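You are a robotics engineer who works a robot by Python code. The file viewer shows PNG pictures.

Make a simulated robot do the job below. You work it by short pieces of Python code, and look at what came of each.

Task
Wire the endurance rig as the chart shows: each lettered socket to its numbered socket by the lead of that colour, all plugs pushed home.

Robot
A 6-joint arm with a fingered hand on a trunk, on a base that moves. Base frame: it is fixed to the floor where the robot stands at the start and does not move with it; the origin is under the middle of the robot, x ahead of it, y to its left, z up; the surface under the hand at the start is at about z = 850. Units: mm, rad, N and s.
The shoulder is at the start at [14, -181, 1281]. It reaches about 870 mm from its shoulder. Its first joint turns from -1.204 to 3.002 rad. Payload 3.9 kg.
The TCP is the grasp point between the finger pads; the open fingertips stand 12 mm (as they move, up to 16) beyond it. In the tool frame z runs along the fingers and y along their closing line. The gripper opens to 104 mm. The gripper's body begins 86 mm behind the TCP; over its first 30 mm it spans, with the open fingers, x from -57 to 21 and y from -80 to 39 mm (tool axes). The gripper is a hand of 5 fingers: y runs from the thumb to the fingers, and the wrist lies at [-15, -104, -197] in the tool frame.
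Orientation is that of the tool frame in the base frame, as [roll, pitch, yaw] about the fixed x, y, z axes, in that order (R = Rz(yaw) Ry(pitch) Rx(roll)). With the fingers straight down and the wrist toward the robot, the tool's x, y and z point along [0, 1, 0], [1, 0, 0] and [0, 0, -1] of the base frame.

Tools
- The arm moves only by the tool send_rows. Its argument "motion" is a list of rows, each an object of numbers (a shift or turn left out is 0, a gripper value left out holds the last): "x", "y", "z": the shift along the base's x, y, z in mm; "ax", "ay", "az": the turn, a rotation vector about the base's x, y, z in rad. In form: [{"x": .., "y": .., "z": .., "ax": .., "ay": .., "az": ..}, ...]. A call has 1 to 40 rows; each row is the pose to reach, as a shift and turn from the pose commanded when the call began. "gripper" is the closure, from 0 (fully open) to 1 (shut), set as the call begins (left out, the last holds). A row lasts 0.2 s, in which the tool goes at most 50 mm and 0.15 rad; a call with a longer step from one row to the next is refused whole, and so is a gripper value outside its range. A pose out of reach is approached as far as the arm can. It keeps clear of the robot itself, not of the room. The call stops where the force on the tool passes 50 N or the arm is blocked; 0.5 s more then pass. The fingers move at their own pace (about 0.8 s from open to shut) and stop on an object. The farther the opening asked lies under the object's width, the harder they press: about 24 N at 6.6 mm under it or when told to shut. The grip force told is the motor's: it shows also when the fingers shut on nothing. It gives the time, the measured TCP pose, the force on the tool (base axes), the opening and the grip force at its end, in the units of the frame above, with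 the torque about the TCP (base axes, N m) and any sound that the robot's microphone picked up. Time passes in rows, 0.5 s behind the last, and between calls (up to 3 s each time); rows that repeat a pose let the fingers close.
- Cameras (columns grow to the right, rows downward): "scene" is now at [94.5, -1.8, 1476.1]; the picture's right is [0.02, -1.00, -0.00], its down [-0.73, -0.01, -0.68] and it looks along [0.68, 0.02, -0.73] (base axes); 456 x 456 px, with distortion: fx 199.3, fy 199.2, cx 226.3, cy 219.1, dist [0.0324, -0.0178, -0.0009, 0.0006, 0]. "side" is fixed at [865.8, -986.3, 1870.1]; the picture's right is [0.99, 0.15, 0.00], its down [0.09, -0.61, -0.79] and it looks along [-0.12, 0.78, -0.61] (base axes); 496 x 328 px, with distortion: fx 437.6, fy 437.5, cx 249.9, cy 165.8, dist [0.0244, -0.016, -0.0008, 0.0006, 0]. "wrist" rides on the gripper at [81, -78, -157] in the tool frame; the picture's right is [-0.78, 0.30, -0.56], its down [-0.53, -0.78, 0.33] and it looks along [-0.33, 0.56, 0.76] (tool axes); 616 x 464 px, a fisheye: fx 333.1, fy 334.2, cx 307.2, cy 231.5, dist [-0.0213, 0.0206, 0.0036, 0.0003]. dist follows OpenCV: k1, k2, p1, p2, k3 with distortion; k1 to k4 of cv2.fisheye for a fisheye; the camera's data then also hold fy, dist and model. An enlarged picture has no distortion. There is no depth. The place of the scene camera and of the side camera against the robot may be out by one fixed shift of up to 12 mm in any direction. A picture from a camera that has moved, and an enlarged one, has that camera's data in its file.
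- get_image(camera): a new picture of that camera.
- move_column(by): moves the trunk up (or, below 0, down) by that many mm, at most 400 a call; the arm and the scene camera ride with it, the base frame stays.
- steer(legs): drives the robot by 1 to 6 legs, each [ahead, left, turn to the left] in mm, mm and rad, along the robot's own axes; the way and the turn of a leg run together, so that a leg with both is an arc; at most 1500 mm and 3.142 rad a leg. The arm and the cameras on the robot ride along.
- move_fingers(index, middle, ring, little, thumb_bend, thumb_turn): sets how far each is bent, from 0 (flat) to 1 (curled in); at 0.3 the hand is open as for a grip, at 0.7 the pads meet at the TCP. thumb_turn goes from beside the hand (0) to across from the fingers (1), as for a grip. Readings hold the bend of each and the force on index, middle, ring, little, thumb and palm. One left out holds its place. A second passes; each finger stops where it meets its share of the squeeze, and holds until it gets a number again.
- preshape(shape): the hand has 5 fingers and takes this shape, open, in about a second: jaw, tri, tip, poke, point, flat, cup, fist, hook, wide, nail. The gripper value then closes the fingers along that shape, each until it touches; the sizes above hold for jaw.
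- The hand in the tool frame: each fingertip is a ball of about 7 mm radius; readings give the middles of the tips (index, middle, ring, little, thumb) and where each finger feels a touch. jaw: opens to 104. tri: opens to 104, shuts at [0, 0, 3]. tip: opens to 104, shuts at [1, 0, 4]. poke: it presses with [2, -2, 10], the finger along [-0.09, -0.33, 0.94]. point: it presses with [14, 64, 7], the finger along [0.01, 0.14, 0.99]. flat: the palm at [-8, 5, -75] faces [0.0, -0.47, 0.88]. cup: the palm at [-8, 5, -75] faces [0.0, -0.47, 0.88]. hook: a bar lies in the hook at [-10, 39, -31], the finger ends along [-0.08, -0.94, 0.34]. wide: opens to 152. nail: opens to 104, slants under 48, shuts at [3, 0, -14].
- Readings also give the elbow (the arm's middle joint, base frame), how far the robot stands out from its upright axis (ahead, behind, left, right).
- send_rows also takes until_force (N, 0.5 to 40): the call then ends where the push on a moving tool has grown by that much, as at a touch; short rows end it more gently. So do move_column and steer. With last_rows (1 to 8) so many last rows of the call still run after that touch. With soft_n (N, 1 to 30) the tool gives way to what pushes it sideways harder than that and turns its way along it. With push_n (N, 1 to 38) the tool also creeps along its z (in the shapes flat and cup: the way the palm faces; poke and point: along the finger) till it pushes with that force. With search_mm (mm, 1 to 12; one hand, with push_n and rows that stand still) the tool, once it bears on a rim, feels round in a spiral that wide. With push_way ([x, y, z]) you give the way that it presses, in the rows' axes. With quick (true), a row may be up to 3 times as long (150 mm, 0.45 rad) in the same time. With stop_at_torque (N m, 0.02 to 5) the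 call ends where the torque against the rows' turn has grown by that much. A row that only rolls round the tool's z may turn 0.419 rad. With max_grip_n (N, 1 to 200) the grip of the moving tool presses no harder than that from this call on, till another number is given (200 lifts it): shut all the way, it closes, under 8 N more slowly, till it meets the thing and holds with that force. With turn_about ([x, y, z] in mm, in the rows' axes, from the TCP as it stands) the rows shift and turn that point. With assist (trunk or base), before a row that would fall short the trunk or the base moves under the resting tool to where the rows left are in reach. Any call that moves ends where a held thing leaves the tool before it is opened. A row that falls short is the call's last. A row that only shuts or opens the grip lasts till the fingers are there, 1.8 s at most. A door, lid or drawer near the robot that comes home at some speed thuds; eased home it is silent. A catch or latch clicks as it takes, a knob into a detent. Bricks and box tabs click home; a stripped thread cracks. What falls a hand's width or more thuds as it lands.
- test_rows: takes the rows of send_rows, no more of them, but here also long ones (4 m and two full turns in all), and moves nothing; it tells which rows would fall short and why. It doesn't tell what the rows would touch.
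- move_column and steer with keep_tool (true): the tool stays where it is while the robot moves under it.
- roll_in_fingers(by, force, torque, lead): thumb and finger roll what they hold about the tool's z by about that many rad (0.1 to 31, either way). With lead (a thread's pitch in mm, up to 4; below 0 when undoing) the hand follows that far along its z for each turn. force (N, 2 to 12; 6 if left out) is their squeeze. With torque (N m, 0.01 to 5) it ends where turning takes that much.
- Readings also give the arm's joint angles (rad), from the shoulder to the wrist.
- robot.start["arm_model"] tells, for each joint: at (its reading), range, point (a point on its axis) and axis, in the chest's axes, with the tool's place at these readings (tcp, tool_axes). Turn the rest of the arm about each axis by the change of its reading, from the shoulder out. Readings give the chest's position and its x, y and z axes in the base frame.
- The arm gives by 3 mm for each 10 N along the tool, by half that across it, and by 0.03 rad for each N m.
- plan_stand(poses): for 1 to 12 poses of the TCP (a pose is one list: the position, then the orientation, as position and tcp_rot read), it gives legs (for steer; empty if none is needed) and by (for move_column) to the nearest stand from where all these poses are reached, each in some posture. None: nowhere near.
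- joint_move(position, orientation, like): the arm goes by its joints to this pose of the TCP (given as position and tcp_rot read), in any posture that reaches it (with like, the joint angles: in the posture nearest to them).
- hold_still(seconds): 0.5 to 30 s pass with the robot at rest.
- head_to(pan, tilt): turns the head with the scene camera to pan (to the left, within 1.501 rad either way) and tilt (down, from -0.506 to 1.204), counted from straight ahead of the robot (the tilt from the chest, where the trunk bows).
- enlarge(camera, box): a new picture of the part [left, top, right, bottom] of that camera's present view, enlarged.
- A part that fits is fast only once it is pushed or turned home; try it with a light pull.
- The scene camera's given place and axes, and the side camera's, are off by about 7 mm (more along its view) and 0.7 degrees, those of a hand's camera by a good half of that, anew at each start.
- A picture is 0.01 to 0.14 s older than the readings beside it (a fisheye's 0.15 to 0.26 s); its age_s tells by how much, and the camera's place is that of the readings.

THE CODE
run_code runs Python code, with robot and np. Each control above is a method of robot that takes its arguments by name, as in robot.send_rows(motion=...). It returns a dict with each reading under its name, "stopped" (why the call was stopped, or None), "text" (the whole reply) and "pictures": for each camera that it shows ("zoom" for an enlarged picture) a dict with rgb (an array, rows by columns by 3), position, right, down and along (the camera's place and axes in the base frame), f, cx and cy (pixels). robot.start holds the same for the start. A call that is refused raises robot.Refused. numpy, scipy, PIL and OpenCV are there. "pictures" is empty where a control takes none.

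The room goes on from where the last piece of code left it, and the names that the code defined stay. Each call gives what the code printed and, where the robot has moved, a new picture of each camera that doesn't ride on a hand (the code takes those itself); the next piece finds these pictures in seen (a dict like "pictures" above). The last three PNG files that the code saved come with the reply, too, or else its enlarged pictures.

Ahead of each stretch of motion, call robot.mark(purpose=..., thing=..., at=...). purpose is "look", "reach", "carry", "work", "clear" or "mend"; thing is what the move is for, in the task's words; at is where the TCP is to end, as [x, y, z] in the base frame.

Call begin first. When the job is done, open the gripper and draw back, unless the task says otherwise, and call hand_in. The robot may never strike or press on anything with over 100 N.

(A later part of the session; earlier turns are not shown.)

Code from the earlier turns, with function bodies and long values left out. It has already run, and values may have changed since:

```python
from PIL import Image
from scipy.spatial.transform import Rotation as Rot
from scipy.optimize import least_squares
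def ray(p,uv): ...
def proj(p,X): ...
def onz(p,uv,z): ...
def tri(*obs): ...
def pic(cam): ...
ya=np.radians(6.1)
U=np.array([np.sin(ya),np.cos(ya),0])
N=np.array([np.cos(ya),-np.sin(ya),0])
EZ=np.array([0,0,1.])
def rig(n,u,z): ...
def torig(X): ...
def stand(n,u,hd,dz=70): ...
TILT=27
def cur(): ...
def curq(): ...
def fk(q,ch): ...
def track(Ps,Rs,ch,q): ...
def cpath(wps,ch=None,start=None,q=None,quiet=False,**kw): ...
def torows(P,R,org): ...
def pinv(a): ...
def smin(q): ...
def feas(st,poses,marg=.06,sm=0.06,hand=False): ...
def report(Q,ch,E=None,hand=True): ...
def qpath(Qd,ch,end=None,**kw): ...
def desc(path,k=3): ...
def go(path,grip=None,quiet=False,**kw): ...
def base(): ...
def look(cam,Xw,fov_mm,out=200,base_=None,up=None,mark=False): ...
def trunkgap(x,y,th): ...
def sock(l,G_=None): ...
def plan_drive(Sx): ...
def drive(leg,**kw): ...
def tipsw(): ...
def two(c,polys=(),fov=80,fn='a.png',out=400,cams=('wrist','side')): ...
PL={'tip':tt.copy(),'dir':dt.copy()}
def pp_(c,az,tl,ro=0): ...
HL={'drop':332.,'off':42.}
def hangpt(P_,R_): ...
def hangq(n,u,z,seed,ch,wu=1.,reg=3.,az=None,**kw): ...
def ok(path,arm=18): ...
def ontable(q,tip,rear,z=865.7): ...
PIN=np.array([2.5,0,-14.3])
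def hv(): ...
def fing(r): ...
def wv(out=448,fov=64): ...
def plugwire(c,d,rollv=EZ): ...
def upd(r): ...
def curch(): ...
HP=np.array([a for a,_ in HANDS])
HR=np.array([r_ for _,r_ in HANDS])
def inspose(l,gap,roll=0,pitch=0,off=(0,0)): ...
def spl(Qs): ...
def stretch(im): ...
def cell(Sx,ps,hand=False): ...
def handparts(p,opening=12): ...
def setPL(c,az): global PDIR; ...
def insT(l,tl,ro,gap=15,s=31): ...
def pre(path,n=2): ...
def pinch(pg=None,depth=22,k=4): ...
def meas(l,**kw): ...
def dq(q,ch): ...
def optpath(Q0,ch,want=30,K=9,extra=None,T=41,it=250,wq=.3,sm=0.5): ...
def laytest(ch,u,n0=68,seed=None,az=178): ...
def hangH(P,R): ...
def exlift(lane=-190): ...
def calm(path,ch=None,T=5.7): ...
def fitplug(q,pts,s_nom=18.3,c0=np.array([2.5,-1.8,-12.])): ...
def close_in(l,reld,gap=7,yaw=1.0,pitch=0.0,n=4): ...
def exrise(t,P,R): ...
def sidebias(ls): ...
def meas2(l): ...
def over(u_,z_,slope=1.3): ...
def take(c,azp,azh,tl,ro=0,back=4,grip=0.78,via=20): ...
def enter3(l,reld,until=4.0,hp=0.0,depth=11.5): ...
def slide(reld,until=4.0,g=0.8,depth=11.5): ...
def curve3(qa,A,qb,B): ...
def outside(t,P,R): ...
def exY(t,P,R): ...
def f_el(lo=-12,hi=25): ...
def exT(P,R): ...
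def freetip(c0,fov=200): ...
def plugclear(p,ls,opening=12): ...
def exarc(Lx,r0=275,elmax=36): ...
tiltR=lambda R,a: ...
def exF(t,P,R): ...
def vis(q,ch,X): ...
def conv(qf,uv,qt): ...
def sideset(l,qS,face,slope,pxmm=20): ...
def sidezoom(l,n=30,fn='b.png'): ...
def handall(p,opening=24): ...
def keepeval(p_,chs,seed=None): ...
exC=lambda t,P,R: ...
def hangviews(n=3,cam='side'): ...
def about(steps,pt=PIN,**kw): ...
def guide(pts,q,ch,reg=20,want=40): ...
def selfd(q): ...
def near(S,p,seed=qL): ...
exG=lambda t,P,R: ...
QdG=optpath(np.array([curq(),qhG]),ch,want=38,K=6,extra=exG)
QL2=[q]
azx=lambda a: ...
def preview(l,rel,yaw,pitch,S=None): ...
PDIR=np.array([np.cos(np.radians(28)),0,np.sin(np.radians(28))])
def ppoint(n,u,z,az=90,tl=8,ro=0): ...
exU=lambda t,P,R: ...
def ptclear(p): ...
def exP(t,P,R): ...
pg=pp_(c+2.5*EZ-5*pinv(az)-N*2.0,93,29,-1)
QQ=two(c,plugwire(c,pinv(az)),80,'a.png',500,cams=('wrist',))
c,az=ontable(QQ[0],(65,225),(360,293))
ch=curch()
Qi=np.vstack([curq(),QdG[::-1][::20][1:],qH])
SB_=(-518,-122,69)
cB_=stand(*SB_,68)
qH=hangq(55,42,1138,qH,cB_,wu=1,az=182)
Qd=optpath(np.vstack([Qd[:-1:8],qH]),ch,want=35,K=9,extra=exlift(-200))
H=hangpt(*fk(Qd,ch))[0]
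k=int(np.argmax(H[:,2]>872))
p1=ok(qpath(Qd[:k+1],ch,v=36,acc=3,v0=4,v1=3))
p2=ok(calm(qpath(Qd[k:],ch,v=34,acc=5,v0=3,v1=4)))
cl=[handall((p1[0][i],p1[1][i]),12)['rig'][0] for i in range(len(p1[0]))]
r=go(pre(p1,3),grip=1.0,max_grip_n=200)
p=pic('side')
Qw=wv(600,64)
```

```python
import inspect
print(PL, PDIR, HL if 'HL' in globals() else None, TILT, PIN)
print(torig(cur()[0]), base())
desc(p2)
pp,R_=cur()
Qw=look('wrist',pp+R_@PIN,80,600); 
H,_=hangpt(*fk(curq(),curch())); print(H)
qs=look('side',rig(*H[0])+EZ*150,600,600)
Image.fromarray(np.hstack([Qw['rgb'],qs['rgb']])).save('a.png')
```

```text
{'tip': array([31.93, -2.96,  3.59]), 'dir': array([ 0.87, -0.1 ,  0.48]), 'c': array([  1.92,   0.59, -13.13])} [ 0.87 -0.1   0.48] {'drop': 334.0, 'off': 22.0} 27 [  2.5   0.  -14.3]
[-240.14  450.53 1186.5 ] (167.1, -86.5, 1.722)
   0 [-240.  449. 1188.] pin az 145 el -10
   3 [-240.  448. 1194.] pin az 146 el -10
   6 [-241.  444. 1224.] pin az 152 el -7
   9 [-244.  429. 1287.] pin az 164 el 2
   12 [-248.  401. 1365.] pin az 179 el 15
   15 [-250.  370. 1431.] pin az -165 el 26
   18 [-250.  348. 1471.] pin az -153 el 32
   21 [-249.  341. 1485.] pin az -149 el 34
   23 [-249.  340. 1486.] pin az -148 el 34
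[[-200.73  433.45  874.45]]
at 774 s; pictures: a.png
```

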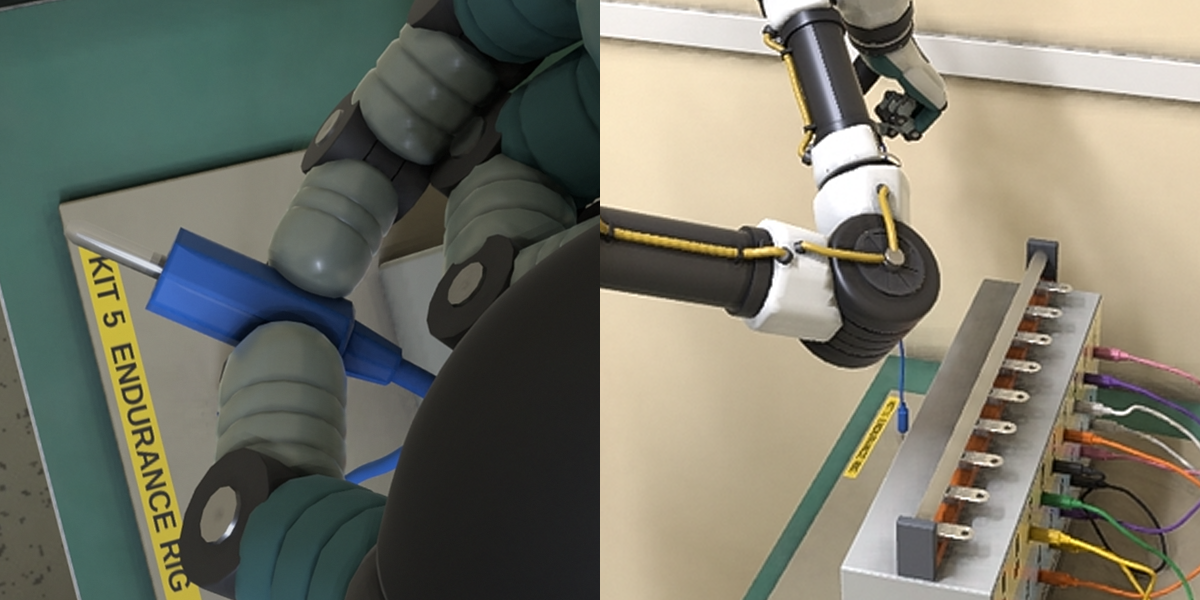

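```python
t,d=fitplug(Qw,{0:(68,235),14:(165,270),48:(395,365)},19)
PL['tip']=t; PL['dir']=d; PDIR=d; s=(t-PIN)@d; PL['c']=t-s*d
print(PL)
ok(p2)
robot.mark(purpose='carry',thing='blue lead to socket B',at=inspose('B',13,5,0)[0].tolist())
r=go(p2); fing(r)
print(hangpt(*fk(curq(),curch()))[0])
Image.fromarray(hangviews(3)).save('a.png')
```

```text
tilt 30.5 yaw 4.6 from face 17.4 off [-0.3  1. ] tip [29.5  0.4  4.8] res [ 0.5 -1.3 -2.1  1.4  1.6 -0.3  2.4 -0.5 -0.5  1.5]
{'tip': array([29.47,  0.39,  4.85]), 'dir': array([0.86, 0.08, 0.51]), 'c': array([  1.22,  -2.23, -11.78])}
Traceback (most recent call last):
  File "code437", line 4, in <module>
    ok(p2)
    ~~^^^^
  File "code64", line 7, in ok
    if not good: raise RuntimeError('path not ok: clear %.0f smin %.2f err %.1f'%(c.min(),smin(Q).min(),e))
                 ^^^^^^^^^^^^^^^^^^^^^^^^^^^^^^^^^^^^^^^^^^^^^^^^^^^^^^^^^^^^^^^^^^^^^^^^^^^^^^^^^^^^^^^^^^
RuntimeError: path not ok: clear 71 smin 0.14 err 4.5
at 774 s; pictures: none, as the robot has not moved
```

```python
ch=curch()
print(np.linalg.norm(fk(p2[2],ch)[0]-p2[0],axis=1).round(1))
print(p2[2][0].round(3),curq().round(3), torig(p2[0][0]), torig(cur()[0]), torig(fk(curq(),ch)[0][0]))
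print(hangpt(p2[0],p2[1])[0].round(0))
```

```text
[4.  4.  4.  4.  4.1 4.1 4.1 4.1 4.2 4.2 4.2 4.3 4.3 4.3 4.4 4.4 4.4 4.4 4.5 4.5 4.5 4.5 4.5 4.5]
[ 0.46  1.08  1.9   1.   -1.83  1.31] [ 0.46  1.08  1.91  0.99 -1.84  1.32] [-240.23  448.93 1187.84] [-240.14  450.53 1186.5 ] [-240.14  450.53 1186.5 ]
[[-205.  427.  879.]
 [-205.  427.  880.]
 [-205.  427.  882.]
 [-205.  427.  885.]
 [-204.  427.  891.]
 [-203.  427.  900.]
 [-201.  426.  912.]
 [-200.  425.  929.]
 [-200.  423.  948.]
 [-199.  419.  968.]
 [-199.  415.  990.]
 [-200.  409. 1012.]
 [-201.  402. 1034.]
 [-202.  395. 1055.]
 [-203.  388. 1073.]
 [-204.  381. 1090.]
 [-205.  375. 1104.]
 [-206.  370. 1116.]
 [-207.  366. 1124.]
 [-207.  363. 1130.]
 [-207.  362. 1134.]
 [-207.  361. 1136.]
 [-207.  360. 1137.]
 [-207.  360. 1137.]]
at 774 s; pictures: none, as the robot has not moved
```

```python
ch=curch(); pp,R_=cur()
P_=p2[0].copy(); Rr=p2[1].copy()
w=np.linspace(1,0,len(P_))[:,None]
P_=P_+(pp-P_[0])*w
rv=Rot.from_matrix(R_@Rr[0].T).as_rotvec(); Rr=(Rot.from_rotvec(rv*w)*Rot.from_matrix(Rr)).as_matrix()
Q,E=track(P_,Rr,ch,curq()); report(Q,ch,E); p3=ok((P_,Rr,Q))
robot.mark(purpose='carry',thing='blue lead to socket B',at=inspose('B',13,5,0)[0].tolist())
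r=go(p3); fing(r)
print(hangpt(*fk(curq(),curch()))[0])
Image.fromarray(hangviews(3)).save('a.png')
```

```text
rows 24 arm 71 bar@0 | hand 71 bar@0 | marg 0.17 j4@1 | smin 0.13@9 | dq 0.11 | err 0.000 | q [ 1.07  1.37  1.39  2.33 -1.77  0.61]
t=779.7 rig [-247.9  339.5 1485.5] F(n,u,z) [-0.1  0.4 -0.6] w 3.0 g 11.0 q [ 1.05  1.39  1.4   2.34 -1.75  0.6 ] stop: None
  tips [3.6, 8.4, -12.4] [1.8, -12.9, -15.3] f 11.3 10.3 ['touch: [[2.0, 2.1, -9.5], -, -, -, [4.1, -6.2, -11.5]]']
[[-205.69  359.32 1136.82]]
[[-205.69  359.32 1136.82]]
at 780 s; pictures: scene, side, a.png
```

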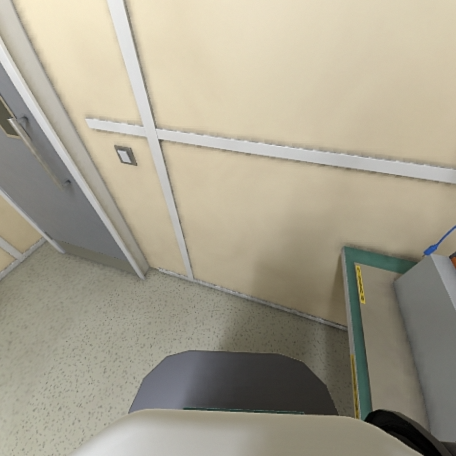

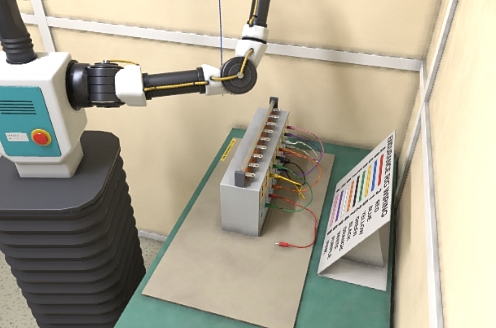

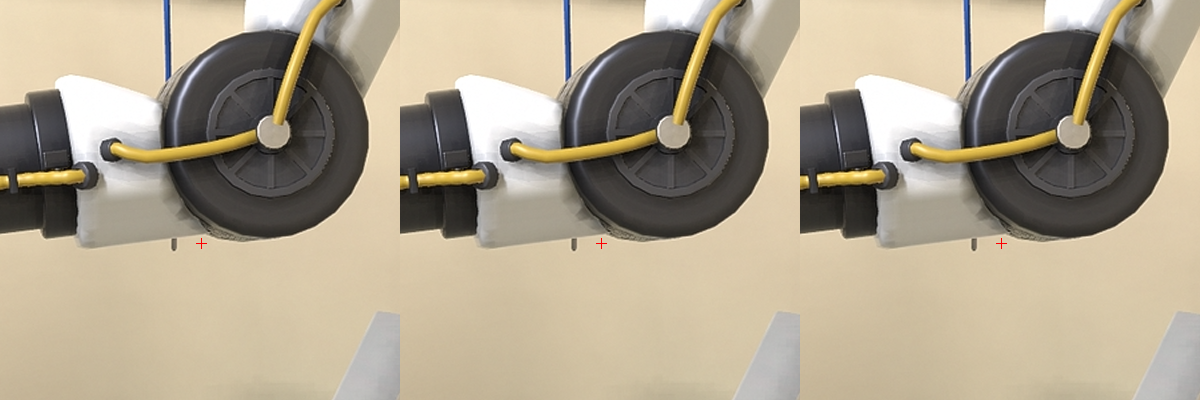

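```python
print(SB_)
leg=plan_drive(SB_)
```

```text
(-518, -122, 69)
leg [-18.583, -58.486, -0.624] gaps [75, 71, 61, 51, 42, 33, 23] ((165, 'wall', 4, np.float64(1.0)), 23, 33)
at 780 s; pictures: none, as the robot has not moved
```

```python
r=drive(leg,until_force=10); fing(r)
print(hangpt(*fk(curq(),curch()))[0])
Image.fromarray(hangviews(3)).save('a.png')
```

```text
t=785.7 rig [   6.2   46.2 1485.8] F(n,u,z) [ 0.3 -0.7  0.1] w 3.8 g 10.4 q [ 1.05  1.39  1.4   2.34 -1.75  0.6 ] stop: None
stand [-516. -125.] 69.3 gap [22. 30.]
  tips [4.2, 7.1, -13.0] [2.7, -12.7, -15.1] f 9.7 10.2 ['touch: [[3.1, 2.6, -10.4], -, -, -, [2.0, -7.9, -10.6]]']
[[  52.07   37.81 1137.1 ]]
[[  52.07   37.81 1137.1 ]]
at 786 s; pictures: scene, side, a.png
```

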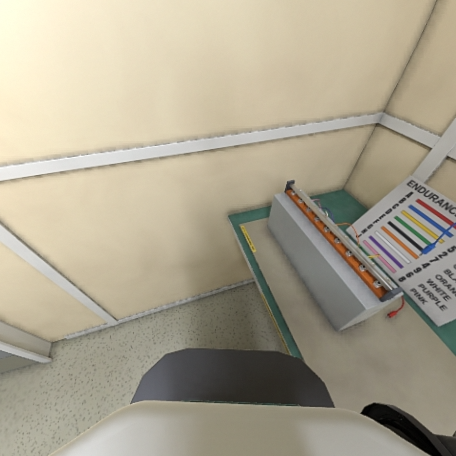

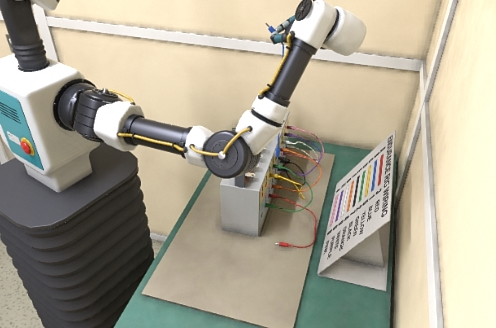

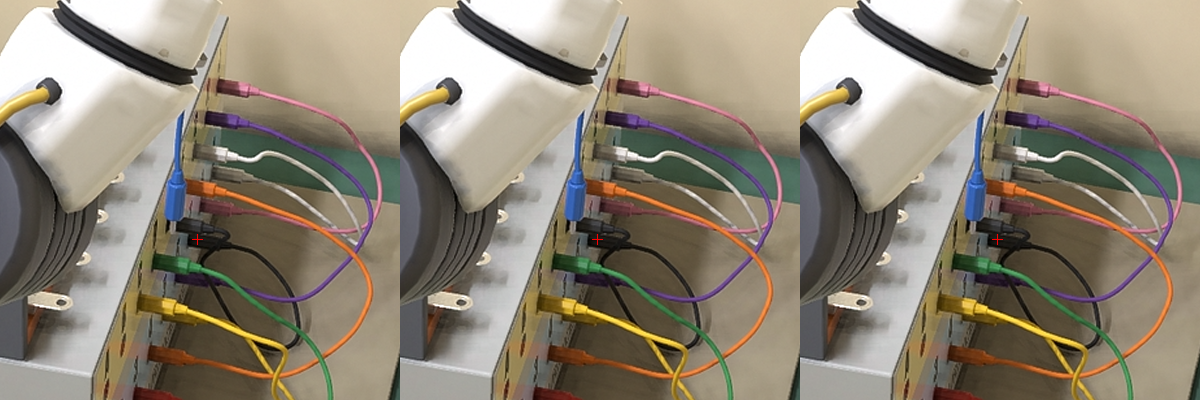

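```python
H,_=hangpt(*fk(curq(),curch()))
c=rig(*H[0])+EZ*20
QQ=two(c,[rig(*H[0])],fov=160,out=500,cams=('scene','side'))
```

```text
at 786 s; pictures: a.png
```

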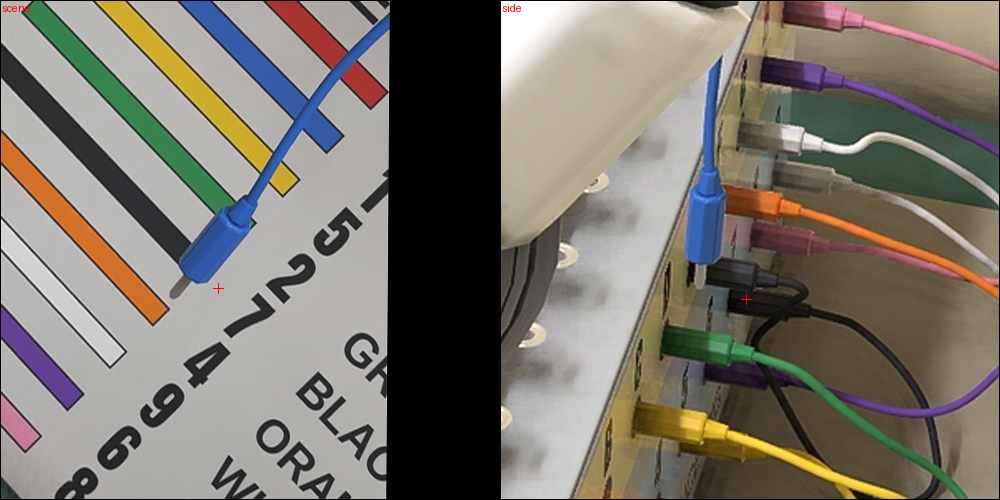

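```python
X,e=tri((QQ[0],(173,296)),(QQ[1],(199,287))); print(torig(X),e,H)
pp,R_=cur(); d=R_@PDIR; print('az',np.degrees(np.arctan2(d@U,d@N)),'el',np.degrees(np.arcsin(d[2])))
ch=curch()
for ro in (0,5,10):
    ps=[inspose('B',13,ro,0),inspose('B',-14,ro,0)]
    c,q=feas(ch,ps,sm=0); print(ro,c,smin(q).round(2),q.round(2).tolist(),'tilt %.1f'%np.degrees(np.arcsin(ps[0][1][2,0])),handparts(ps[1])[:4])
```

```text
[  35.18   44.53 1134.53] [0.4, 0.4] [[  52.07   37.81 1137.1 ]]
az 170.0433114820096 el 30.58392199615366
0 [100.07  75.93] [0.22 0.2 ] [[0.1, 1.11, 1.43, 1.86, -1.3, -0.48], [-0.02, 1.18, 1.56, 1.92, -1.18, -0.43]] tilt 30.5 [([3.0, 12.0, -14.0], np.float64(9.6)), ([3.0, 30.0, -19.0], np.float64(10.1)), ([3.0, 18.0, -15.0], np.float64(10.1)), ([3.0, 24.0, -17.0], np.float64(10.6))]
5 [101.87  78.08] [0.22 0.21] [[0.16, 1.06, 1.42, 1.75, -1.4, -0.4], [0.04, 1.12, 1.56, 1.8, -1.29, -0.33]] tilt 30.8 [([3.0, 12.0, -14.0], np.float64(9.6)), ([3.0, 30.0, -19.0], np.float64(10.1)), ([3.0, 18.0, -15.0], np.float64(10.1)), ([3.0, 24.0, -17.0], np.float64(10.6))]
10 [103.39  79.9 ] [0.23 0.23] [[0.23, 1.01, 1.41, 1.64, -1.51, -0.33], [0.12, 1.06, 1.55, 1.69, -1.41, -0.25]] tilt 30.8 [([3.0, 12.0, -14.0], np.float64(9.6)), ([3.0, 30.0, -19.0], np.float64(10.1)), ([3.0, 18.0, -15.0], np.float64(10.1)), ([3.0, 24.0, -17.0], np.float64(10.6))]
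at 786 s; pictures: none, as the robot has not moved
```

```python
ch=curch(); q=curq()
HL['off']=8.; HL['drop']=336.5
print(hangpt(*fk(q,ch))[0])
QH=[q]
for n,u,z in ((48,43,1050),(52,44,960),(52,44,876),(52,44,858),(77,44,850),(112,44,810),(132,44,740)):
    q=hangq(n,u,z,q,ch,az=178); QH.append(q)
```

```text
[[  40.18   39.87 1134.6 ]]
hang [  48.   43. 1050.] tcp [  13.   44. 1400.] az 177 el 29 [ 0.89  1.34  1.33  2.37 -1.91  0.43] (137, 'wall', 4) [0.17]
hang [ 52.  44. 960.] tcp [  17.   43. 1310.] az 177 el 29 [ 0.64  1.34  1.32  2.37 -1.91  0.27] (127, 'wall', 4) [0.17]
hang [ 52.  44. 876.] tcp [  18.   41. 1228.] az 177 el 30 [ 0.48  1.28  1.29  2.3  -1.91  0.14] (122, 'wall', 4) [0.19]
hang [ 52.  44. 858.] tcp [  18.   41. 1210.] az 178 el 30 [ 0.45  1.26  1.28  2.28 -1.91  0.1 ] (122, 'wall', 4) [0.2]
hang [ 77.  44. 850.] tcp [  42.   42. 1198.] az 177 el 27 [ 0.47  1.25  1.22  2.22 -1.88 -0.01] (106, 'wall', 4) [0.18]
hang [112.  44. 810.] tcp [  77.   44. 1151.] az 176 el 20 [ 0.46  1.22  1.12  2.07 -1.81 -0.22] (89, 'wall', 4) [0.17]
hang [132.  44. 740.] tcp [  98.   45. 1074.] az 176 el 12 [ 0.41  1.14  1.05  1.91 -1.71 -0.43] (86, 'chart', 4) [0.17]
at 786 s; pictures: none, as the robot has not moved
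```

```python
pth=ok(calm(qpath(spl(QH[:4]),ch),ch))
r=go(pth); fing(r)
H,_=hangpt(*fk(curq(),curch())); print(H)
c=rig(*H[0])+EZ*20
QQ=two(c,[rig(*H[0])],fov=160,out=500,cams=('wrist','side'))
```

```text
rows 10 arm 122 wall@9 | hand 122 wall@9 | marg 0.10 j4@7 | smin 0.15@0 | dq 0.11 | err 0.000 | q [ 0.48  1.28  1.29  2.3  -1.91  0.14]
rows 16 arm 122 wall@15 | hand 122 wall@15 | marg 0.10 j4@10 | smin 0.15@0 | dq 0.08 | err 0.000 | q [ 0.48  1.28  1.29  2.3  -1.91  0.14]
t=789.6 rig [  17.9   40.9 1227.6] F(n,u,z) [-0.4 -0.4 -0.3] w 3.3 g 10.9 q [ 0.47  1.29  1.3   2.31 -1.9   0.13] stop: None
  tips [4.2, 7.1, -13.0] [2.0, -13.2, -15.4] f 10.4 10.7 ['touch: [[2.0, 2.9, -11.3], -, -, -, [1.7, -8.4, -10.8]]']
[[ 52.25  43.5  876.11]]
at 790 s; pictures: scene, side, a.png
```

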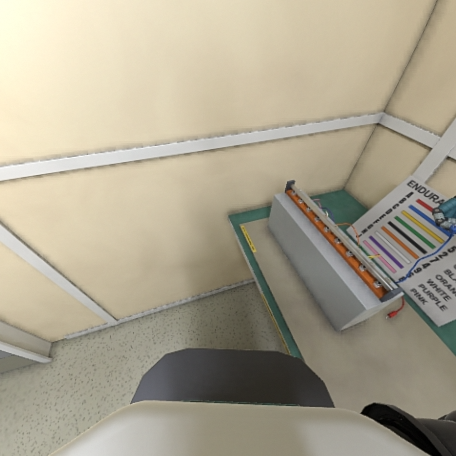

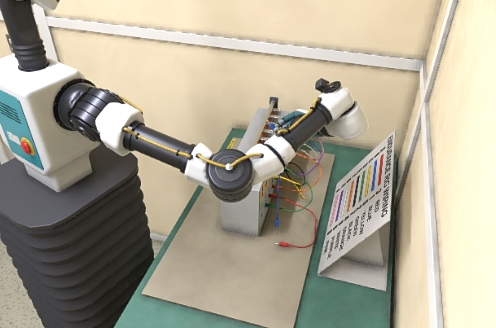

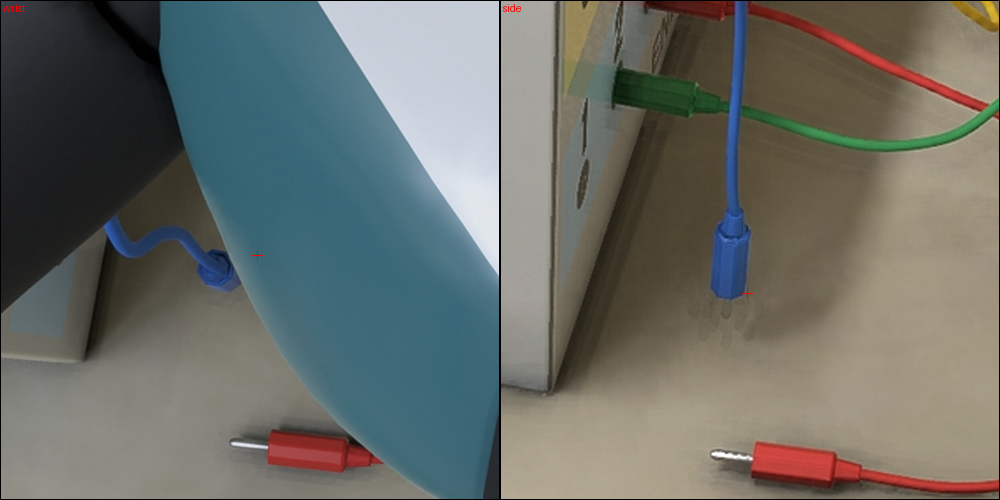

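```python
X,e=tri((QQ[0],(218,270)),(QQ[1],(231,255))); print('body centre',torig(X),e)
for z in (864,868,872,876): print(z,torig(onz(QQ[1],(225,317),z)))
print('red tip',torig(onz(QQ[0],(230,442),865.7)),torig(onz(QQ[1],(210,454),865.7)))
```

```text
body centre [ 45.83  35.16 901.05] [1.8, 1.8]
864 [ 45.52  43.13 864.  ]
868 [ 46.16  39.28 868.  ]
872 [ 46.81  35.44 872.  ]
876 [ 47.45  31.59 876.  ]
red tip [ 52.69 -19.41 865.7 ] [ 53.71 -18.54 865.7 ]
at 790 s; pictures: none, as the robot has not moved
```

```python
ch=curch(); q=curq(); QH=[q]
for n,u,z in ((53,50,868),(55,51,858),(79,51,850),(114,49,810),(134,46,745)):
    q=hangq(n,u,z,q,ch,az=178); QH.append(q)
```

```text
hang [ 53.  50. 868.] tcp [  19.   47. 1220.] az 178 el 31 [ 0.47  1.26  1.28  2.3  -1.89  0.11] (121, 'wall', 4) [0.2]
hang [ 55.  51. 858.] tcp [  21.   49. 1210.] az 178 el 31 [ 0.46  1.25  1.27  2.28 -1.89  0.08] (119, 'wall', 4) [0.2]
hang [ 79.  51. 850.] tcp [  44.   50. 1199.] az 177 el 27 [ 0.48  1.24  1.2   2.22 -1.86 -0.02] (104, 'wall', 4) [0.19]
hang [114.  49. 810.] tcp [  79.   50. 1152.] az 176 el 20 [ 0.47  1.21  1.1   2.08 -1.8  -0.23] (88, 'wall', 4) [0.17]
hang [134.  46. 745.] tcp [ 100.   47. 1079.] az 176 el 12 [ 0.42  1.14  1.04  1.93 -1.71 -0.44] (86, 'chart', 4) [0.16]
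at 790 s; pictures: none, as the robot has not moved
```

```python
pth=ok(qpath(spl(QH),ch,v=16,v0=4,v1=6,acc=2.5))
r=go(pth); fing(r)
QQ=two(rig(80,45,866),[],fov=200,out=500,cams=('wrist','side'))
```

```text
rows 16 arm 85 wall@12 | hand 85 wall@12 | marg 0.11 j4@1 | smin 0.16@15 | dq 0.06 | err 0.000 | q [ 0.42  1.14  1.04  1.93 -1.71 -0.44]
t=793.5 rig [ 100.    48.8 1077.8] F(n,u,z) [-0.2 -0.9 -0.7] w 3.3 g 11.0 q [ 0.44  1.13  1.03  1.9  -1.73 -0.44] stop: None
  tips [4.2, 7.1, -13.0] [2.0, -13.2, -15.4] f 10.4 10.8 ['touch: [[3.0, 2.9, -11.0], -, -, -, [1.7, -8.1, -10.8]]']
at 794 s; pictures: scene, side, a.png
```

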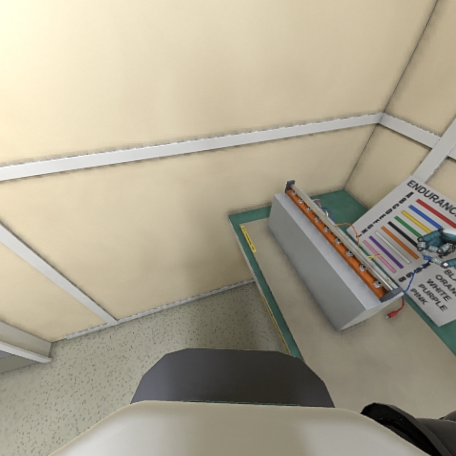

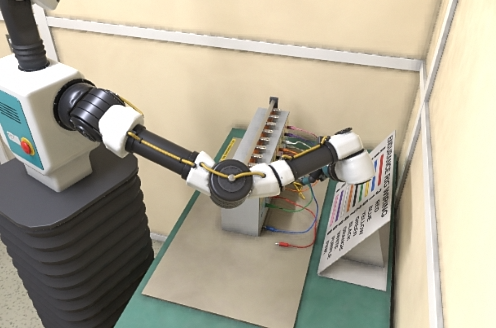

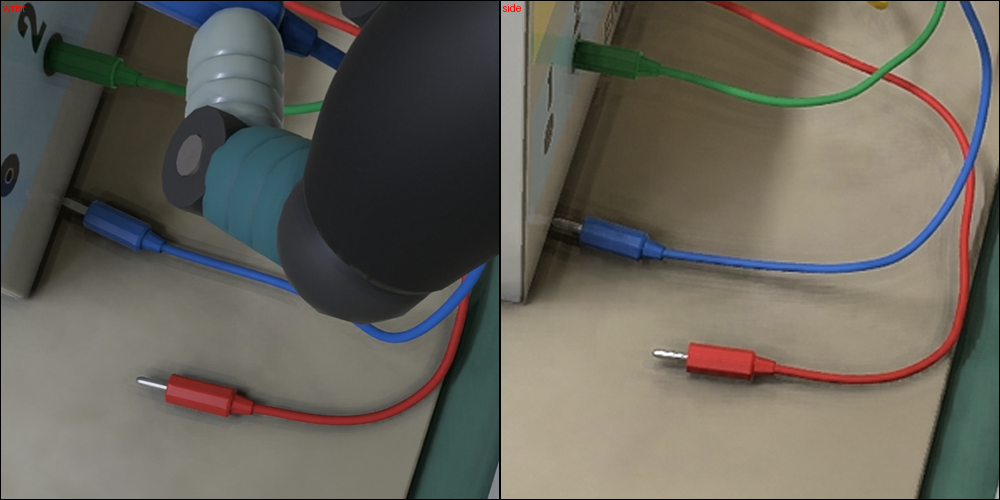

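```python
o=ontable(QQ[0],(64,201),(160,246)); print(o)
o2=ontable(QQ[1],(52,223),(163,252)); print(o2)
```

```text
len 45.6 centre [ 25.7  39.1 865.7] az 171.5
(array([778.74, -11.37, 865.7 ]), np.float64(171.50328672322314))
len 46.9 centre [ 26.6  37.8 865.7] az 173.9
(array([779.51, -12.71, 865.7 ]), np.float64(173.87946220854144))
at 794 s; pictures: none, as the robot has not moved
```

```python
ch=curch()
for n_ in (26,50,70,80):
  for tl in (28,35):
    c=rig(n_,38.5,865.7); az=172
    pg=pp_(c-5*pinv(az),az,tl,0)
    print(n_,tl,handall(pg),plugclear(pg,['2'],24),cell(ch,[pg]))
print(np.c_[HP,HR].round(0).tolist())
```

```text
26 28 {'chart': (90, [-40.0, 5.0, -80.0]), 'table': (-3, [2.0, -42.0, -15.0]), 'rig': (15, [2.0, -42.0, -15.0])} {'2': (15.1, [5.0, 22.0, -62.0])}  53/0.26
26 35 {'chart': (83, [-40.0, 5.0, -80.0]), 'table': (-3, [2.0, -42.0, -15.0]), 'rig': (15, [2.0, -42.0, -15.0])} {'2': (19.7, [5.0, 22.0, -62.0])}  58/0.24
50 28 {'chart': (68, [-40.0, 22.0, -62.0]), 'table': (-3, [2.0, -42.0, -15.0]), 'rig': (39, [85.0, -85.0, -166.0])} {'2': (33.3, [5.0, 22.0, -62.0])}  68/0.24
50 35 {'chart': (61, [-40.0, 5.0, -80.0]), 'table': (-3, [2.0, -42.0, -15.0]), 'rig': (39, [2.0, -42.0, -15.0])} {'2': (38.6, [5.0, 22.0, -62.0])}  52/0.21
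70 28 {'chart': (50, [-40.0, 22.0, -62.0]), 'table': (-3, [2.0, -42.0, -15.0]), 'rig': (54, [85.0, -85.0, -166.0])} {'2': (51.2, [5.0, 22.0, -62.0])}  56/0.22
70 35 {'chart': (44, [-40.0, 5.0, -80.0]), 'table': (-3, [2.0, -42.0, -15.0]), 'rig': (59, [2.0, -42.0, -15.0])} {'2': (56.6, [5.0, 22.0, -62.0])}  35/0.17
80 28 {'chart': (41, [-40.0, 22.0, -62.0]), 'table': (-3, [2.0, -42.0, -15.0]), 'rig': (62, [85.0, -85.0, -166.0])} {'2': (60.6, [5.0, 22.0, -62.0])}  48/0.20
80 35 {'chart': (35, [-40.0, 22.0, -62.0]), 'table': (-3, [2.0, -42.0, -15.0]), 'rig': (69, [2.0, -42.0, -15.0])} {'2': (65.9, [5.0, 22.0, -62.0])}  27/0.14
[[-15.0, -50.0, -128.0, 42.0], [-15.0, -30.0, -105.0, 42.0], [5.0, -20.0, -95.0, 18.0], [5.0, 5.0, -80.0, 18.0], [5.0, 22.0, -62.0, 18.0], [-17.0, -20.0, -95.0, 18.0], [-17.0, 5.0, -80.0, 18.0], [-17.0, 22.0, -62.0, 18.0], [-40.0, -20.0, -95.0, 18.0], [-40.0, 5.0, -80.0, 18.0], [-40.0, 22.0, -62.0, 18.0], [0.0, -42.0, -68.0, 22.0], [85.0, -85.0, -166.0, 21.0], [45.0, -72.0, -155.0, 14.0]]
at 794 s; pictures: none, as the robot has not moved
```

```python
pp,R_=cur()
QQ=two(pp+R_@PIN,[pp+R_@PL['tip'],pp+R_@(PL['tip']-14*PL['dir']),pp+R_@(PL['tip']-48*PL['dir'])],fov=80,out=500,cams=('wrist','scene'))
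print(sidebias(['A','B','1']))
```

```text
[[ 30.15  26.5    2.18]
 [ 37.05  45.5    1.67]
 [-20.3    4.    37.  ]]
at 794 s; pictures: a.png
```

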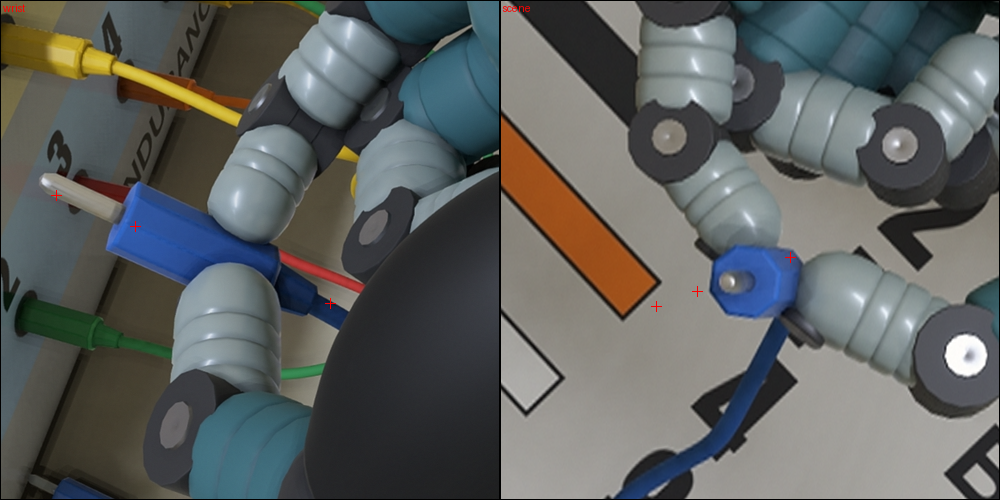

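```python
t,d=fitplug(QQ[0],{0:(40,178),14:(120,216),48:(313,304)},18)
# direction check with the scene ray
print('scene ray in tool',R_.T@-ray(QQ[1],(235,281)))
for k in (0,14): print(proj(QQ[1],pp+R_@(t-k*d)))
print(proj(QQ[1],tipsw()[0]),proj(QQ[1],tipsw()[4]))
```

```text
tilt 18.8 yaw 2.5 from face 20.1 off [-1.   0.4] tip [34.8 -1.3 -0.7] res [-0.7  0.2  1.2 -0.2 -0.3 -0.4  1.3  0.6 -1.4  0.5]
scene ray in tool [ 0.98 -0.15  0.1 ]
[187.16 281.79]
[214.14 278.33]
[211.65 224.31] [315.11 300.74]
at 794 s; pictures: none, as the robot has not moved
```

```python
qz=look('scene',pp+R_@(t-8*d)+0*EZ,36,720)
qw=look('wrist',pp+R_@(t-20*d),70,720)
Image.fromarray(np.hstack([stretch(qw['rgb']),stretch(qz['rgb'])])).save('a.png')
```

```text
at 794 s; pictures: a.png
```

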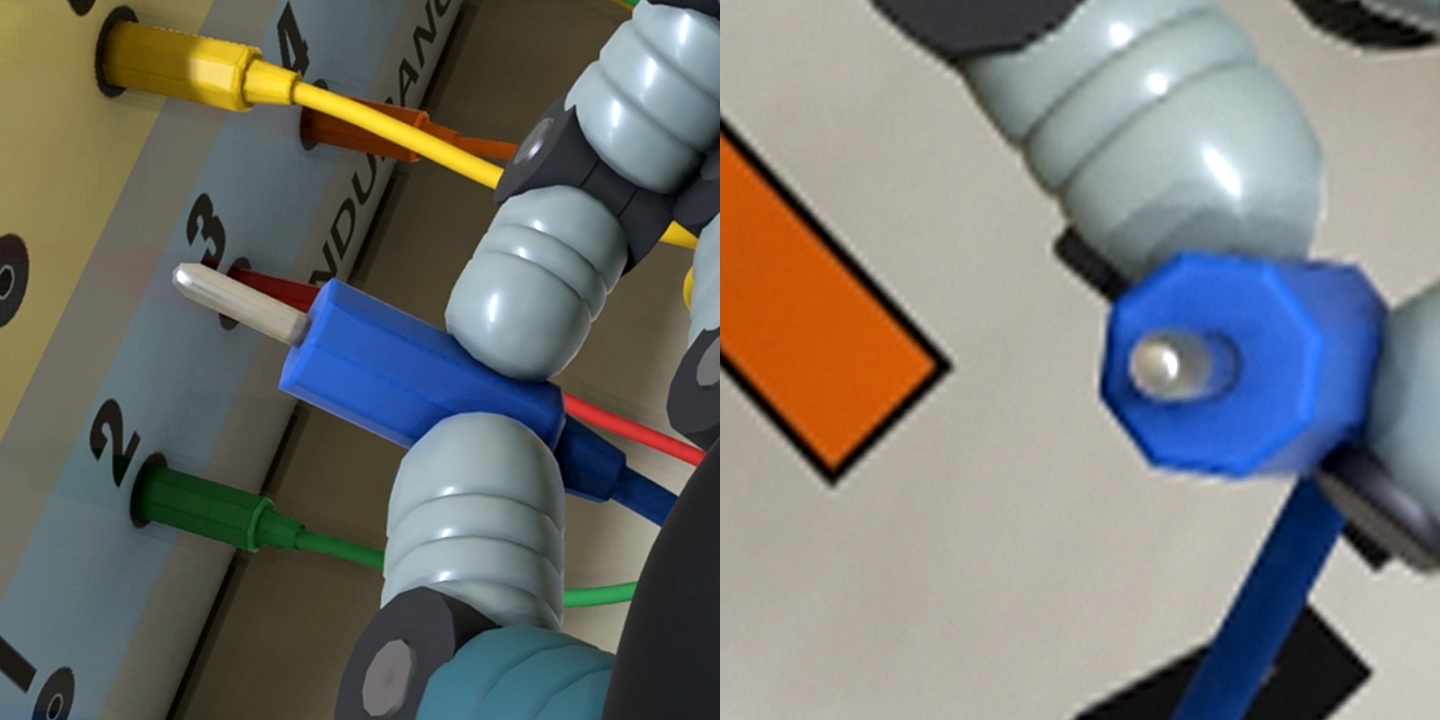

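```python
c0=np.array([2.5,-1.8,-12.])
def mk(v): d=np.array([np.cos(v[0])*np.cos(v[1]),np.sin(v[1]),np.sin(v[0])*np.cos(v[1])]); return c0+[0,v[3],v[4]]+d*(v[2]+14),d
def rs(v):
    t,d=mk(v); W_=lambda k:pp+R_@(t-k*d)
    return np.concatenate([proj(qw,W_(k))-np.array(uv) for k,uv in {0:(175,273),14:(305,333),48:(618,480)}.items()]+[((proj(qz,W_(14))-proj(qz,W_(1)))-[45,-3])*1.0,[v[3]*1.5,v[4]*1.5]])
so=least_squares(rs,[.3,0,19,0,0]); t,d=mk(so.x); print(np.degrees(so.x[:2]),so.x[2:],t,so.fun.round(1))
PL['tip']=t; PL['dir']=d; PDIR=d; s=(t-PIN)@d; PL['c']=t-s*d; print(PL)
ch=curch()
for ro in (0,5,10):
  for pit in (0,4):
    ps=[inspose('B',13,ro,pit),inspose('B',-16,ro,pit)]
    c,q=feas(ch,ps,sm=0); print(ro,pit,c,smin(q).round(2),'tilt %.1f'%np.degrees(np.arcsin(ps[0][1][2,0])),handparts(ps[1])[:2],plugclear(ps[1],['C']),handall(ps[0],12))
```

```text
[12.82 -1.16] [20.22 -1.02 -0.32] [35.86 -3.51 -4.73] [-1.7  0.3  2.3  1.9 -0.5 -2.4  1.6  2.6 -1.5 -0.5]
{'tip': array([35.86, -3.51, -4.73]), 'dir': array([ 0.97, -0.02,  0.22]), 'c': array([  2.02,  -2.81, -12.43])}
0 0 [ 77.03 -99.  ] [ 0.06 -0.02] tilt 12.8 [([2.0, -36.0, -15.0], np.float64(8.2)), ([2.0, -36.0, -15.0], np.float64(8.7))] {'C': (2.7, [3.0, 30.0, -19.0])} {'chart': (161, [-40.0, 22.0, -62.0]), 'table': (138, [2.0, -36.0, -15.0]), 'rig': (37, [2.0, -36.0, -15.0])}
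0 4 [80.08 57.84] [0.12 0.04] tilt 16.8 [([2.0, -36.0, -15.0], np.float64(8.3)), ([2.0, -36.0, -15.0], np.float64(8.8))] {'C': (1.9, [3.0, 30.0, -19.0])} {'chart': (156, [-40.0, 22.0, -62.0]), 'table': (135, [2.0, -36.0, -15.0]), 'rig': (37, [2.0, -36.0, -15.0])}
5 0 [80.17 59.59] [0.12 0.05] tilt 12.7 [([2.0, -36.0, -15.0], np.float64(8.2)), ([2.0, -36.0, -15.0], np.float64(8.7))] {'C': (0.8, [3.0, 33.0, -26.0])} {'chart': (160, [-40.0, 22.0, -62.0]), 'table': (138, [3.0, 12.0, -14.0]), 'rig': (37, [2.0, -36.0, -15.0])}
5 4 [83.18 61.51] [0.16 0.11] tilt 16.7 [([2.0, -36.0, -15.0], np.float64(8.5)), ([2.0, -36.0, -15.0], np.float64(9.0))] {'C': (-0.9, [3.0, 33.0, -26.0])} {'chart': (155, [-40.0, 22.0, -62.0]), 'table': (136, [3.0, 12.0, -14.0]), 'rig': (38, [2.0, -36.0, -15.0])}
10 0 [82.75 61.73] [0.17 0.13] tilt 12.4 [([2.0, -36.0, -15.0], np.float64(8.2)), ([2.0, -36.0, -15.0], np.float64(8.7))] {'C': (-1.9, [3.0, 33.0, -26.0])} {'chart': (159, [-40.0, 22.0, -62.0]), 'table': (137, [3.0, 12.0, -14.0]), 'rig': (37, [2.0, -36.0, -15.0])}
10 4 [85.74 64.51] [0.19 0.16] tilt 16.4 [([2.0, -36.0, -15.0], np.float64(8.7)), ([2.0, -36.0, -15.0], np.float64(9.2))] {'C': (-3.2, [3.0, 33.0, -26.0])} {'chart': (154, [-40.0, 22.0, -62.0]), 'table': (135, [3.0, 12.0, -14.0]), 'rig': (38, [2.0, -36.0, -15.0])}
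at 794 s; pictures: none, as the robot has not moved
```

```python
ch=curch(); print(ch[0],torig(ch[0])); x,y,th=base(); print(torig([x,y,0]),np.degrees(th+ya))
print(stand(-516,-125,69.3,0)[0] if True else '')
```

```text
[ 219.05 -144.63 1344.72] [-516.63 -152.89 1344.72]
[-515.92 -125.13    0.  ] 69.2972448029298
[ 217.41 -149.5  1279.5 ]
at 794 s; pictures: none, as the robot has not moved
```

```python
dz0=ch[0][2]-stand(-516,-125,69.3,0)[0][2]; print(dz0)
pickB=lambda tl:pp_(rig(26,38.5,865.7)-5*pinv(173),173,tl,0)
pickR=lambda tl:pp_(rig(80,-16,865.7)-5*pinv(178),178,tl,0)
cols={'B13r0':[insT('B',13,0,13,34),insT('B',13,0,-16,34)],'B18r0':[insT('B',18,0,13,34),insT('B',18,0,-16,34)],'B18r3':[insT('B',18,3,13,34),insT('B',18,3,-16,34)],
 'pickB':[pickB(28)],'1_20':[insT('1',20,0,13,33),insT('1',20,0,-16,33)],'1_28':[insT('1',28,0,13,33),insT('1',28,0,-16,33)],'pickR':[pickR(28)],'pickR33':[pickR(33)],
 'A18r5':[insT('A',18,5,13,33),insT('A',18,5,-16,33)],'A26r5':[insT('A',26,5,13,33),insT('A',26,5,-16,33)],'A20r12':[insT('A',20,12,13,33),insT('A',20,12,-16,33)]}
print(' '*22+' '.join('%8s'%k for k in cols))
for n_,u_,hd in [(-516,-125,69.3),(-518,-125,67),(-518,-125,65),(-519,-125,63),(-520,-125,61),(-519,-125,72)]:
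  for dz in (dz0,):
    S=(n_,u_,hd,dz); p=rig(n_,u_,0)
    print('%5d %5d %4.0f %3d '%S,' '.join(cell(S,ps) for ps in cols.values()),np.round(trunkgap(p[0],p[1],np.radians(hd)-ya)))
```

```text
65.2229829872822
                         B13r0    B18r0    B18r3    pickB     1_20     1_28    pickR  pickR33    A18r5    A26r5   A20r12
 -516  -125   69  65   55/0.01  59/0.10  61/0.12  54/0.26  37/0.18  52/0.22  45/0.18  32/0.14      .        .        .   [22. 30.]
 -518  -125   67  65   55/0.16  59/0.18  61/0.20  54/0.27  37/0.23  52/0.24  45/0.18  32/0.12      .    68/0.11  67/0.12 [20. 30.]
 -518  -125   65  65   55/0.22  59/0.23  61/0.24  54/0.27  37/0.26  52/0.25  45/0.17  33/0.11  63/0.12  68/0.17  67/0.18 [17. 30.]
 -519  -125   63  65   55/0.26  59/0.27  61/0.28  54/0.28  37/0.28  52/0.26  45/0.16  33/0.08  63/0.19  68/0.22  67/0.23 [14. 29.]
 -520  -125   61  65   55/0.30  59/0.30  61/0.31  54/0.28  37/0.29  52/0.27  45/0.15  33/0.00  63/0.23  68/0.25  67/0.26 [13. 29.]
 -519  -125   72  65       .        .        .    56/0.25  37/0.12  52/0.18  45/0.18  33/0.13      .        .        .   [25. 29.]
at 794 s; pictures: none, as the robot has not moved
```

```python
S2=(-519,-125,65)
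leg=plan_drive(S2)
chs=[stand(-516+(S2[0]+516)*f,-125,69.3+(S2[2]-69.3)*f,dz0) for f in np.linspace(0,1,5)]
o=keepeval(cur(),chs,curq()); print(o[:3],o[3][-1].round(2))
```

```text
leg [-1.072, 2.887, -0.075] gaps [22, 21, 20, 20, 19, 18, 18] ((86, 'wall', 4, np.float64(0.1)), 18, 29)
(84, np.float64(0.15200692854989842), np.float64(0.13625431810831334)) [ 0.72  0.93  0.89  1.62 -1.87 -0.46]
at 794 s; pictures: none, as the robot has not moved
```

```python
robot.mark(purpose='carry',thing='blue plug to socket B',at=inspose('B',13,0,3)[0].tolist())
r=drive(leg,keep_tool=True,until_force=10); fing(r)
ch=curch()
tg=inspose('B',13,0,3); mid=inspose('B',30,0,3); mid=(mid[0]+EZ*14-U*8,mid[1])
print(torig(tg[0]),torig(mid[0]))
pth=cpath([mid,tg],v=25); desc(pth,2)
for i in range(len(pth[0])): print(plugclear((pth[0][i],pth[1][i]),['C'])['C'][0],end=' ')
```

```text
t=794.9 rig [  99.1   49.3 1079.3] F(n,u,z) [ 0.1 -0.3  0.3] w 3.3 g 10.7 q [ 0.67  0.96  0.94  1.67 -1.84 -0.44] stop: None
stand [-517. -123.] 65.3 gap [16. 32.]
  tips [4.2, 7.1, -13.0] [2.0, -13.2, -15.4] f 10.4 10.8 ['touch: [[1.8, 2.7, -10.9], -, -, -, [1.9, -7.1, -10.5]]']
[ 46.86  87.62 990.07] [  63.86   79.62 1004.07]
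rows 8 arm 79 rig@7 | hand 40 rig@7 | marg 0.24 j4@1 | smin 0.16@0 | dq 0.16 | err 0.000 | q [ 0.06  1.05  1.67  1.51 -1.15 -0.31]
   0 [  99.   49. 1079.] pin az -179 el 16
   2 [  96.   55. 1061.] pin az -180 el 6
   4 [  84.   66. 1033.] pin az 179 el -6
   6 [ 57.  83. 998.] pin az 179 el -11
   7 [ 47.  88. 990.] pin az 179 el -11
117.5 111.6 100.5 86.9 70.3 47.3 25.2 12.3
at 795 s; pictures: scene, side
```

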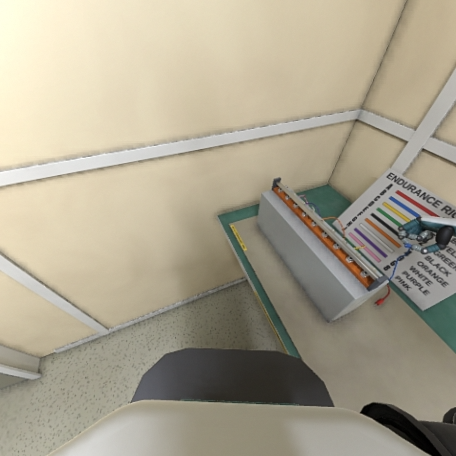

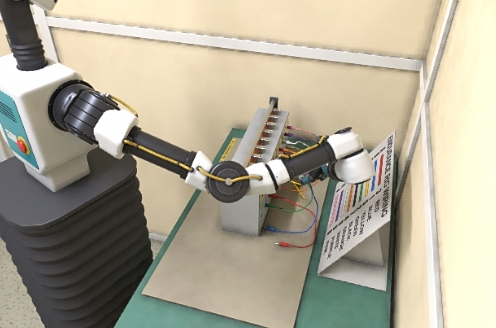

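```python
r=go(ok(pth),until_force=8) if False else go(ok(pth)); fing(r)
upd(robot.hold_still(seconds=0.5))
rel=meas('B')
```

```text
t=797.3 rig [ 46.9  87.7 990.4] F(n,u,z) [-0.5  0.   0.1] w 3.1 g 10.8 q [ 0.05  1.06  1.67  1.52 -1.14 -0.32] stop: None
  tips [4.9, 6.5, -13.2] [3.2, -13.2, -15.2] f 9.4 8.7 ['touch: [[5.3, 3.6, -9.9], -, -, -, [3.8, -7.6, -10.0]]']
wrist disc [113.3 118.5] 21 tip [269.1 132.2] base [408.5 130.1] 5.4
side disc [116.1 136.8] 13 tip [269.3 151.1] base [408.5 155.1] 5.6
tip rel socket (n,u,z) [15.55 -1.07 -0.96] res [-0.02  0.    0.01 -0.  ] model says [13.07 -0.07  0.14] pin yaw -3.1 pitch 4.7
at 798 s; pictures: scene, side, a.png
```

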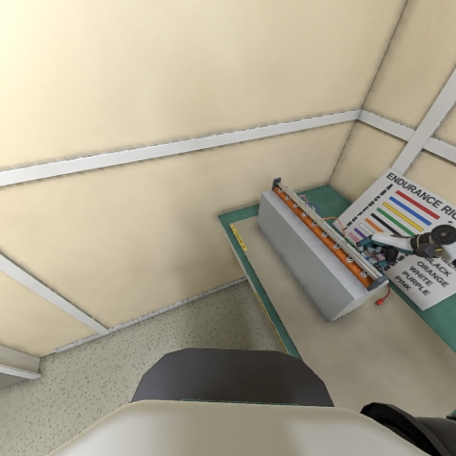

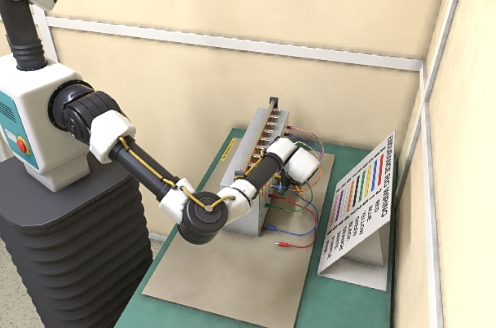

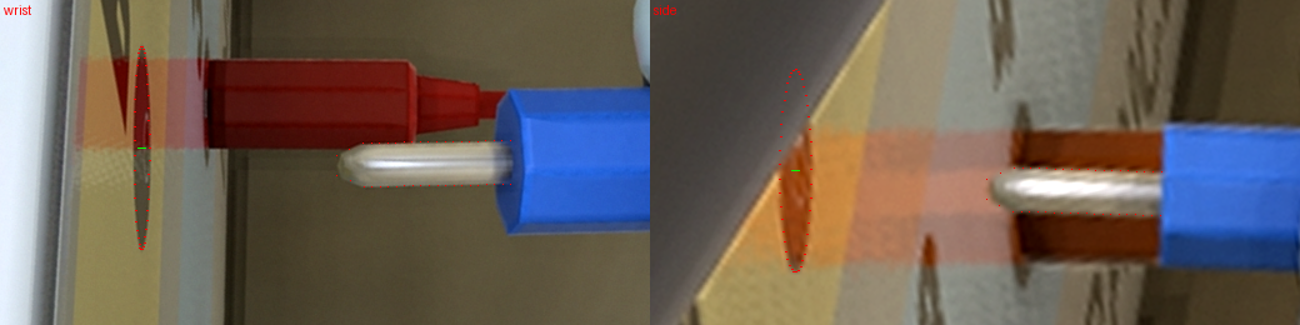

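```python
robot.mark(purpose='work',thing='push blue plug into socket B',at=inspose('B',-14,0,3)[0].tolist())
r=close_in('B',rel,5,1.0,0.2)
upd(robot.hold_still(seconds=0.5))
rel=meas('B')
```

```text
PL [33.2 -4.5 -4.4] [ 0.98 -0.07  0.19]
rows 5 arm 68 rig@4 | hand 29 rig@4 | marg 0.75 j2@4 | smin 0.21@4 | dq 0.04 | err 0.000 | q [-0.04  1.11  1.76  1.49 -1.03 -0.2 ]
t=798.7 rig [ 37.3  86.6 991.8] F(n,u,z) [0.1 0.5 0.3] w 3.1 g 11.0 q [-0.03  1.11  1.76  1.49 -1.04 -0.2 ] stop: None
  tips [4.9, 6.5, -13.2] [3.2, -13.2, -15.2] f 9.4 8.8 ['touch: [[5.9, 2.5, -9.5], -, -, -, [4.2, -7.9, -10.1]]']
wrist disc [162.5 132.3] 4 tip [212.5 131.4] base [350.3 134.3] 5.6
side disc [155.6 138. ] 21 tip [207.5 133.9] base [346.5 141.2] 4.1
tip rel socket (n,u,z) [ 5.14 -0.2   0.68] res [ 0.08 -0.02 -0.08  0.02] model says [5.05 0.52 0.2 ] pin yaw -0.9 pitch 4.6
at 799 s; pictures: scene, side, a.png
```

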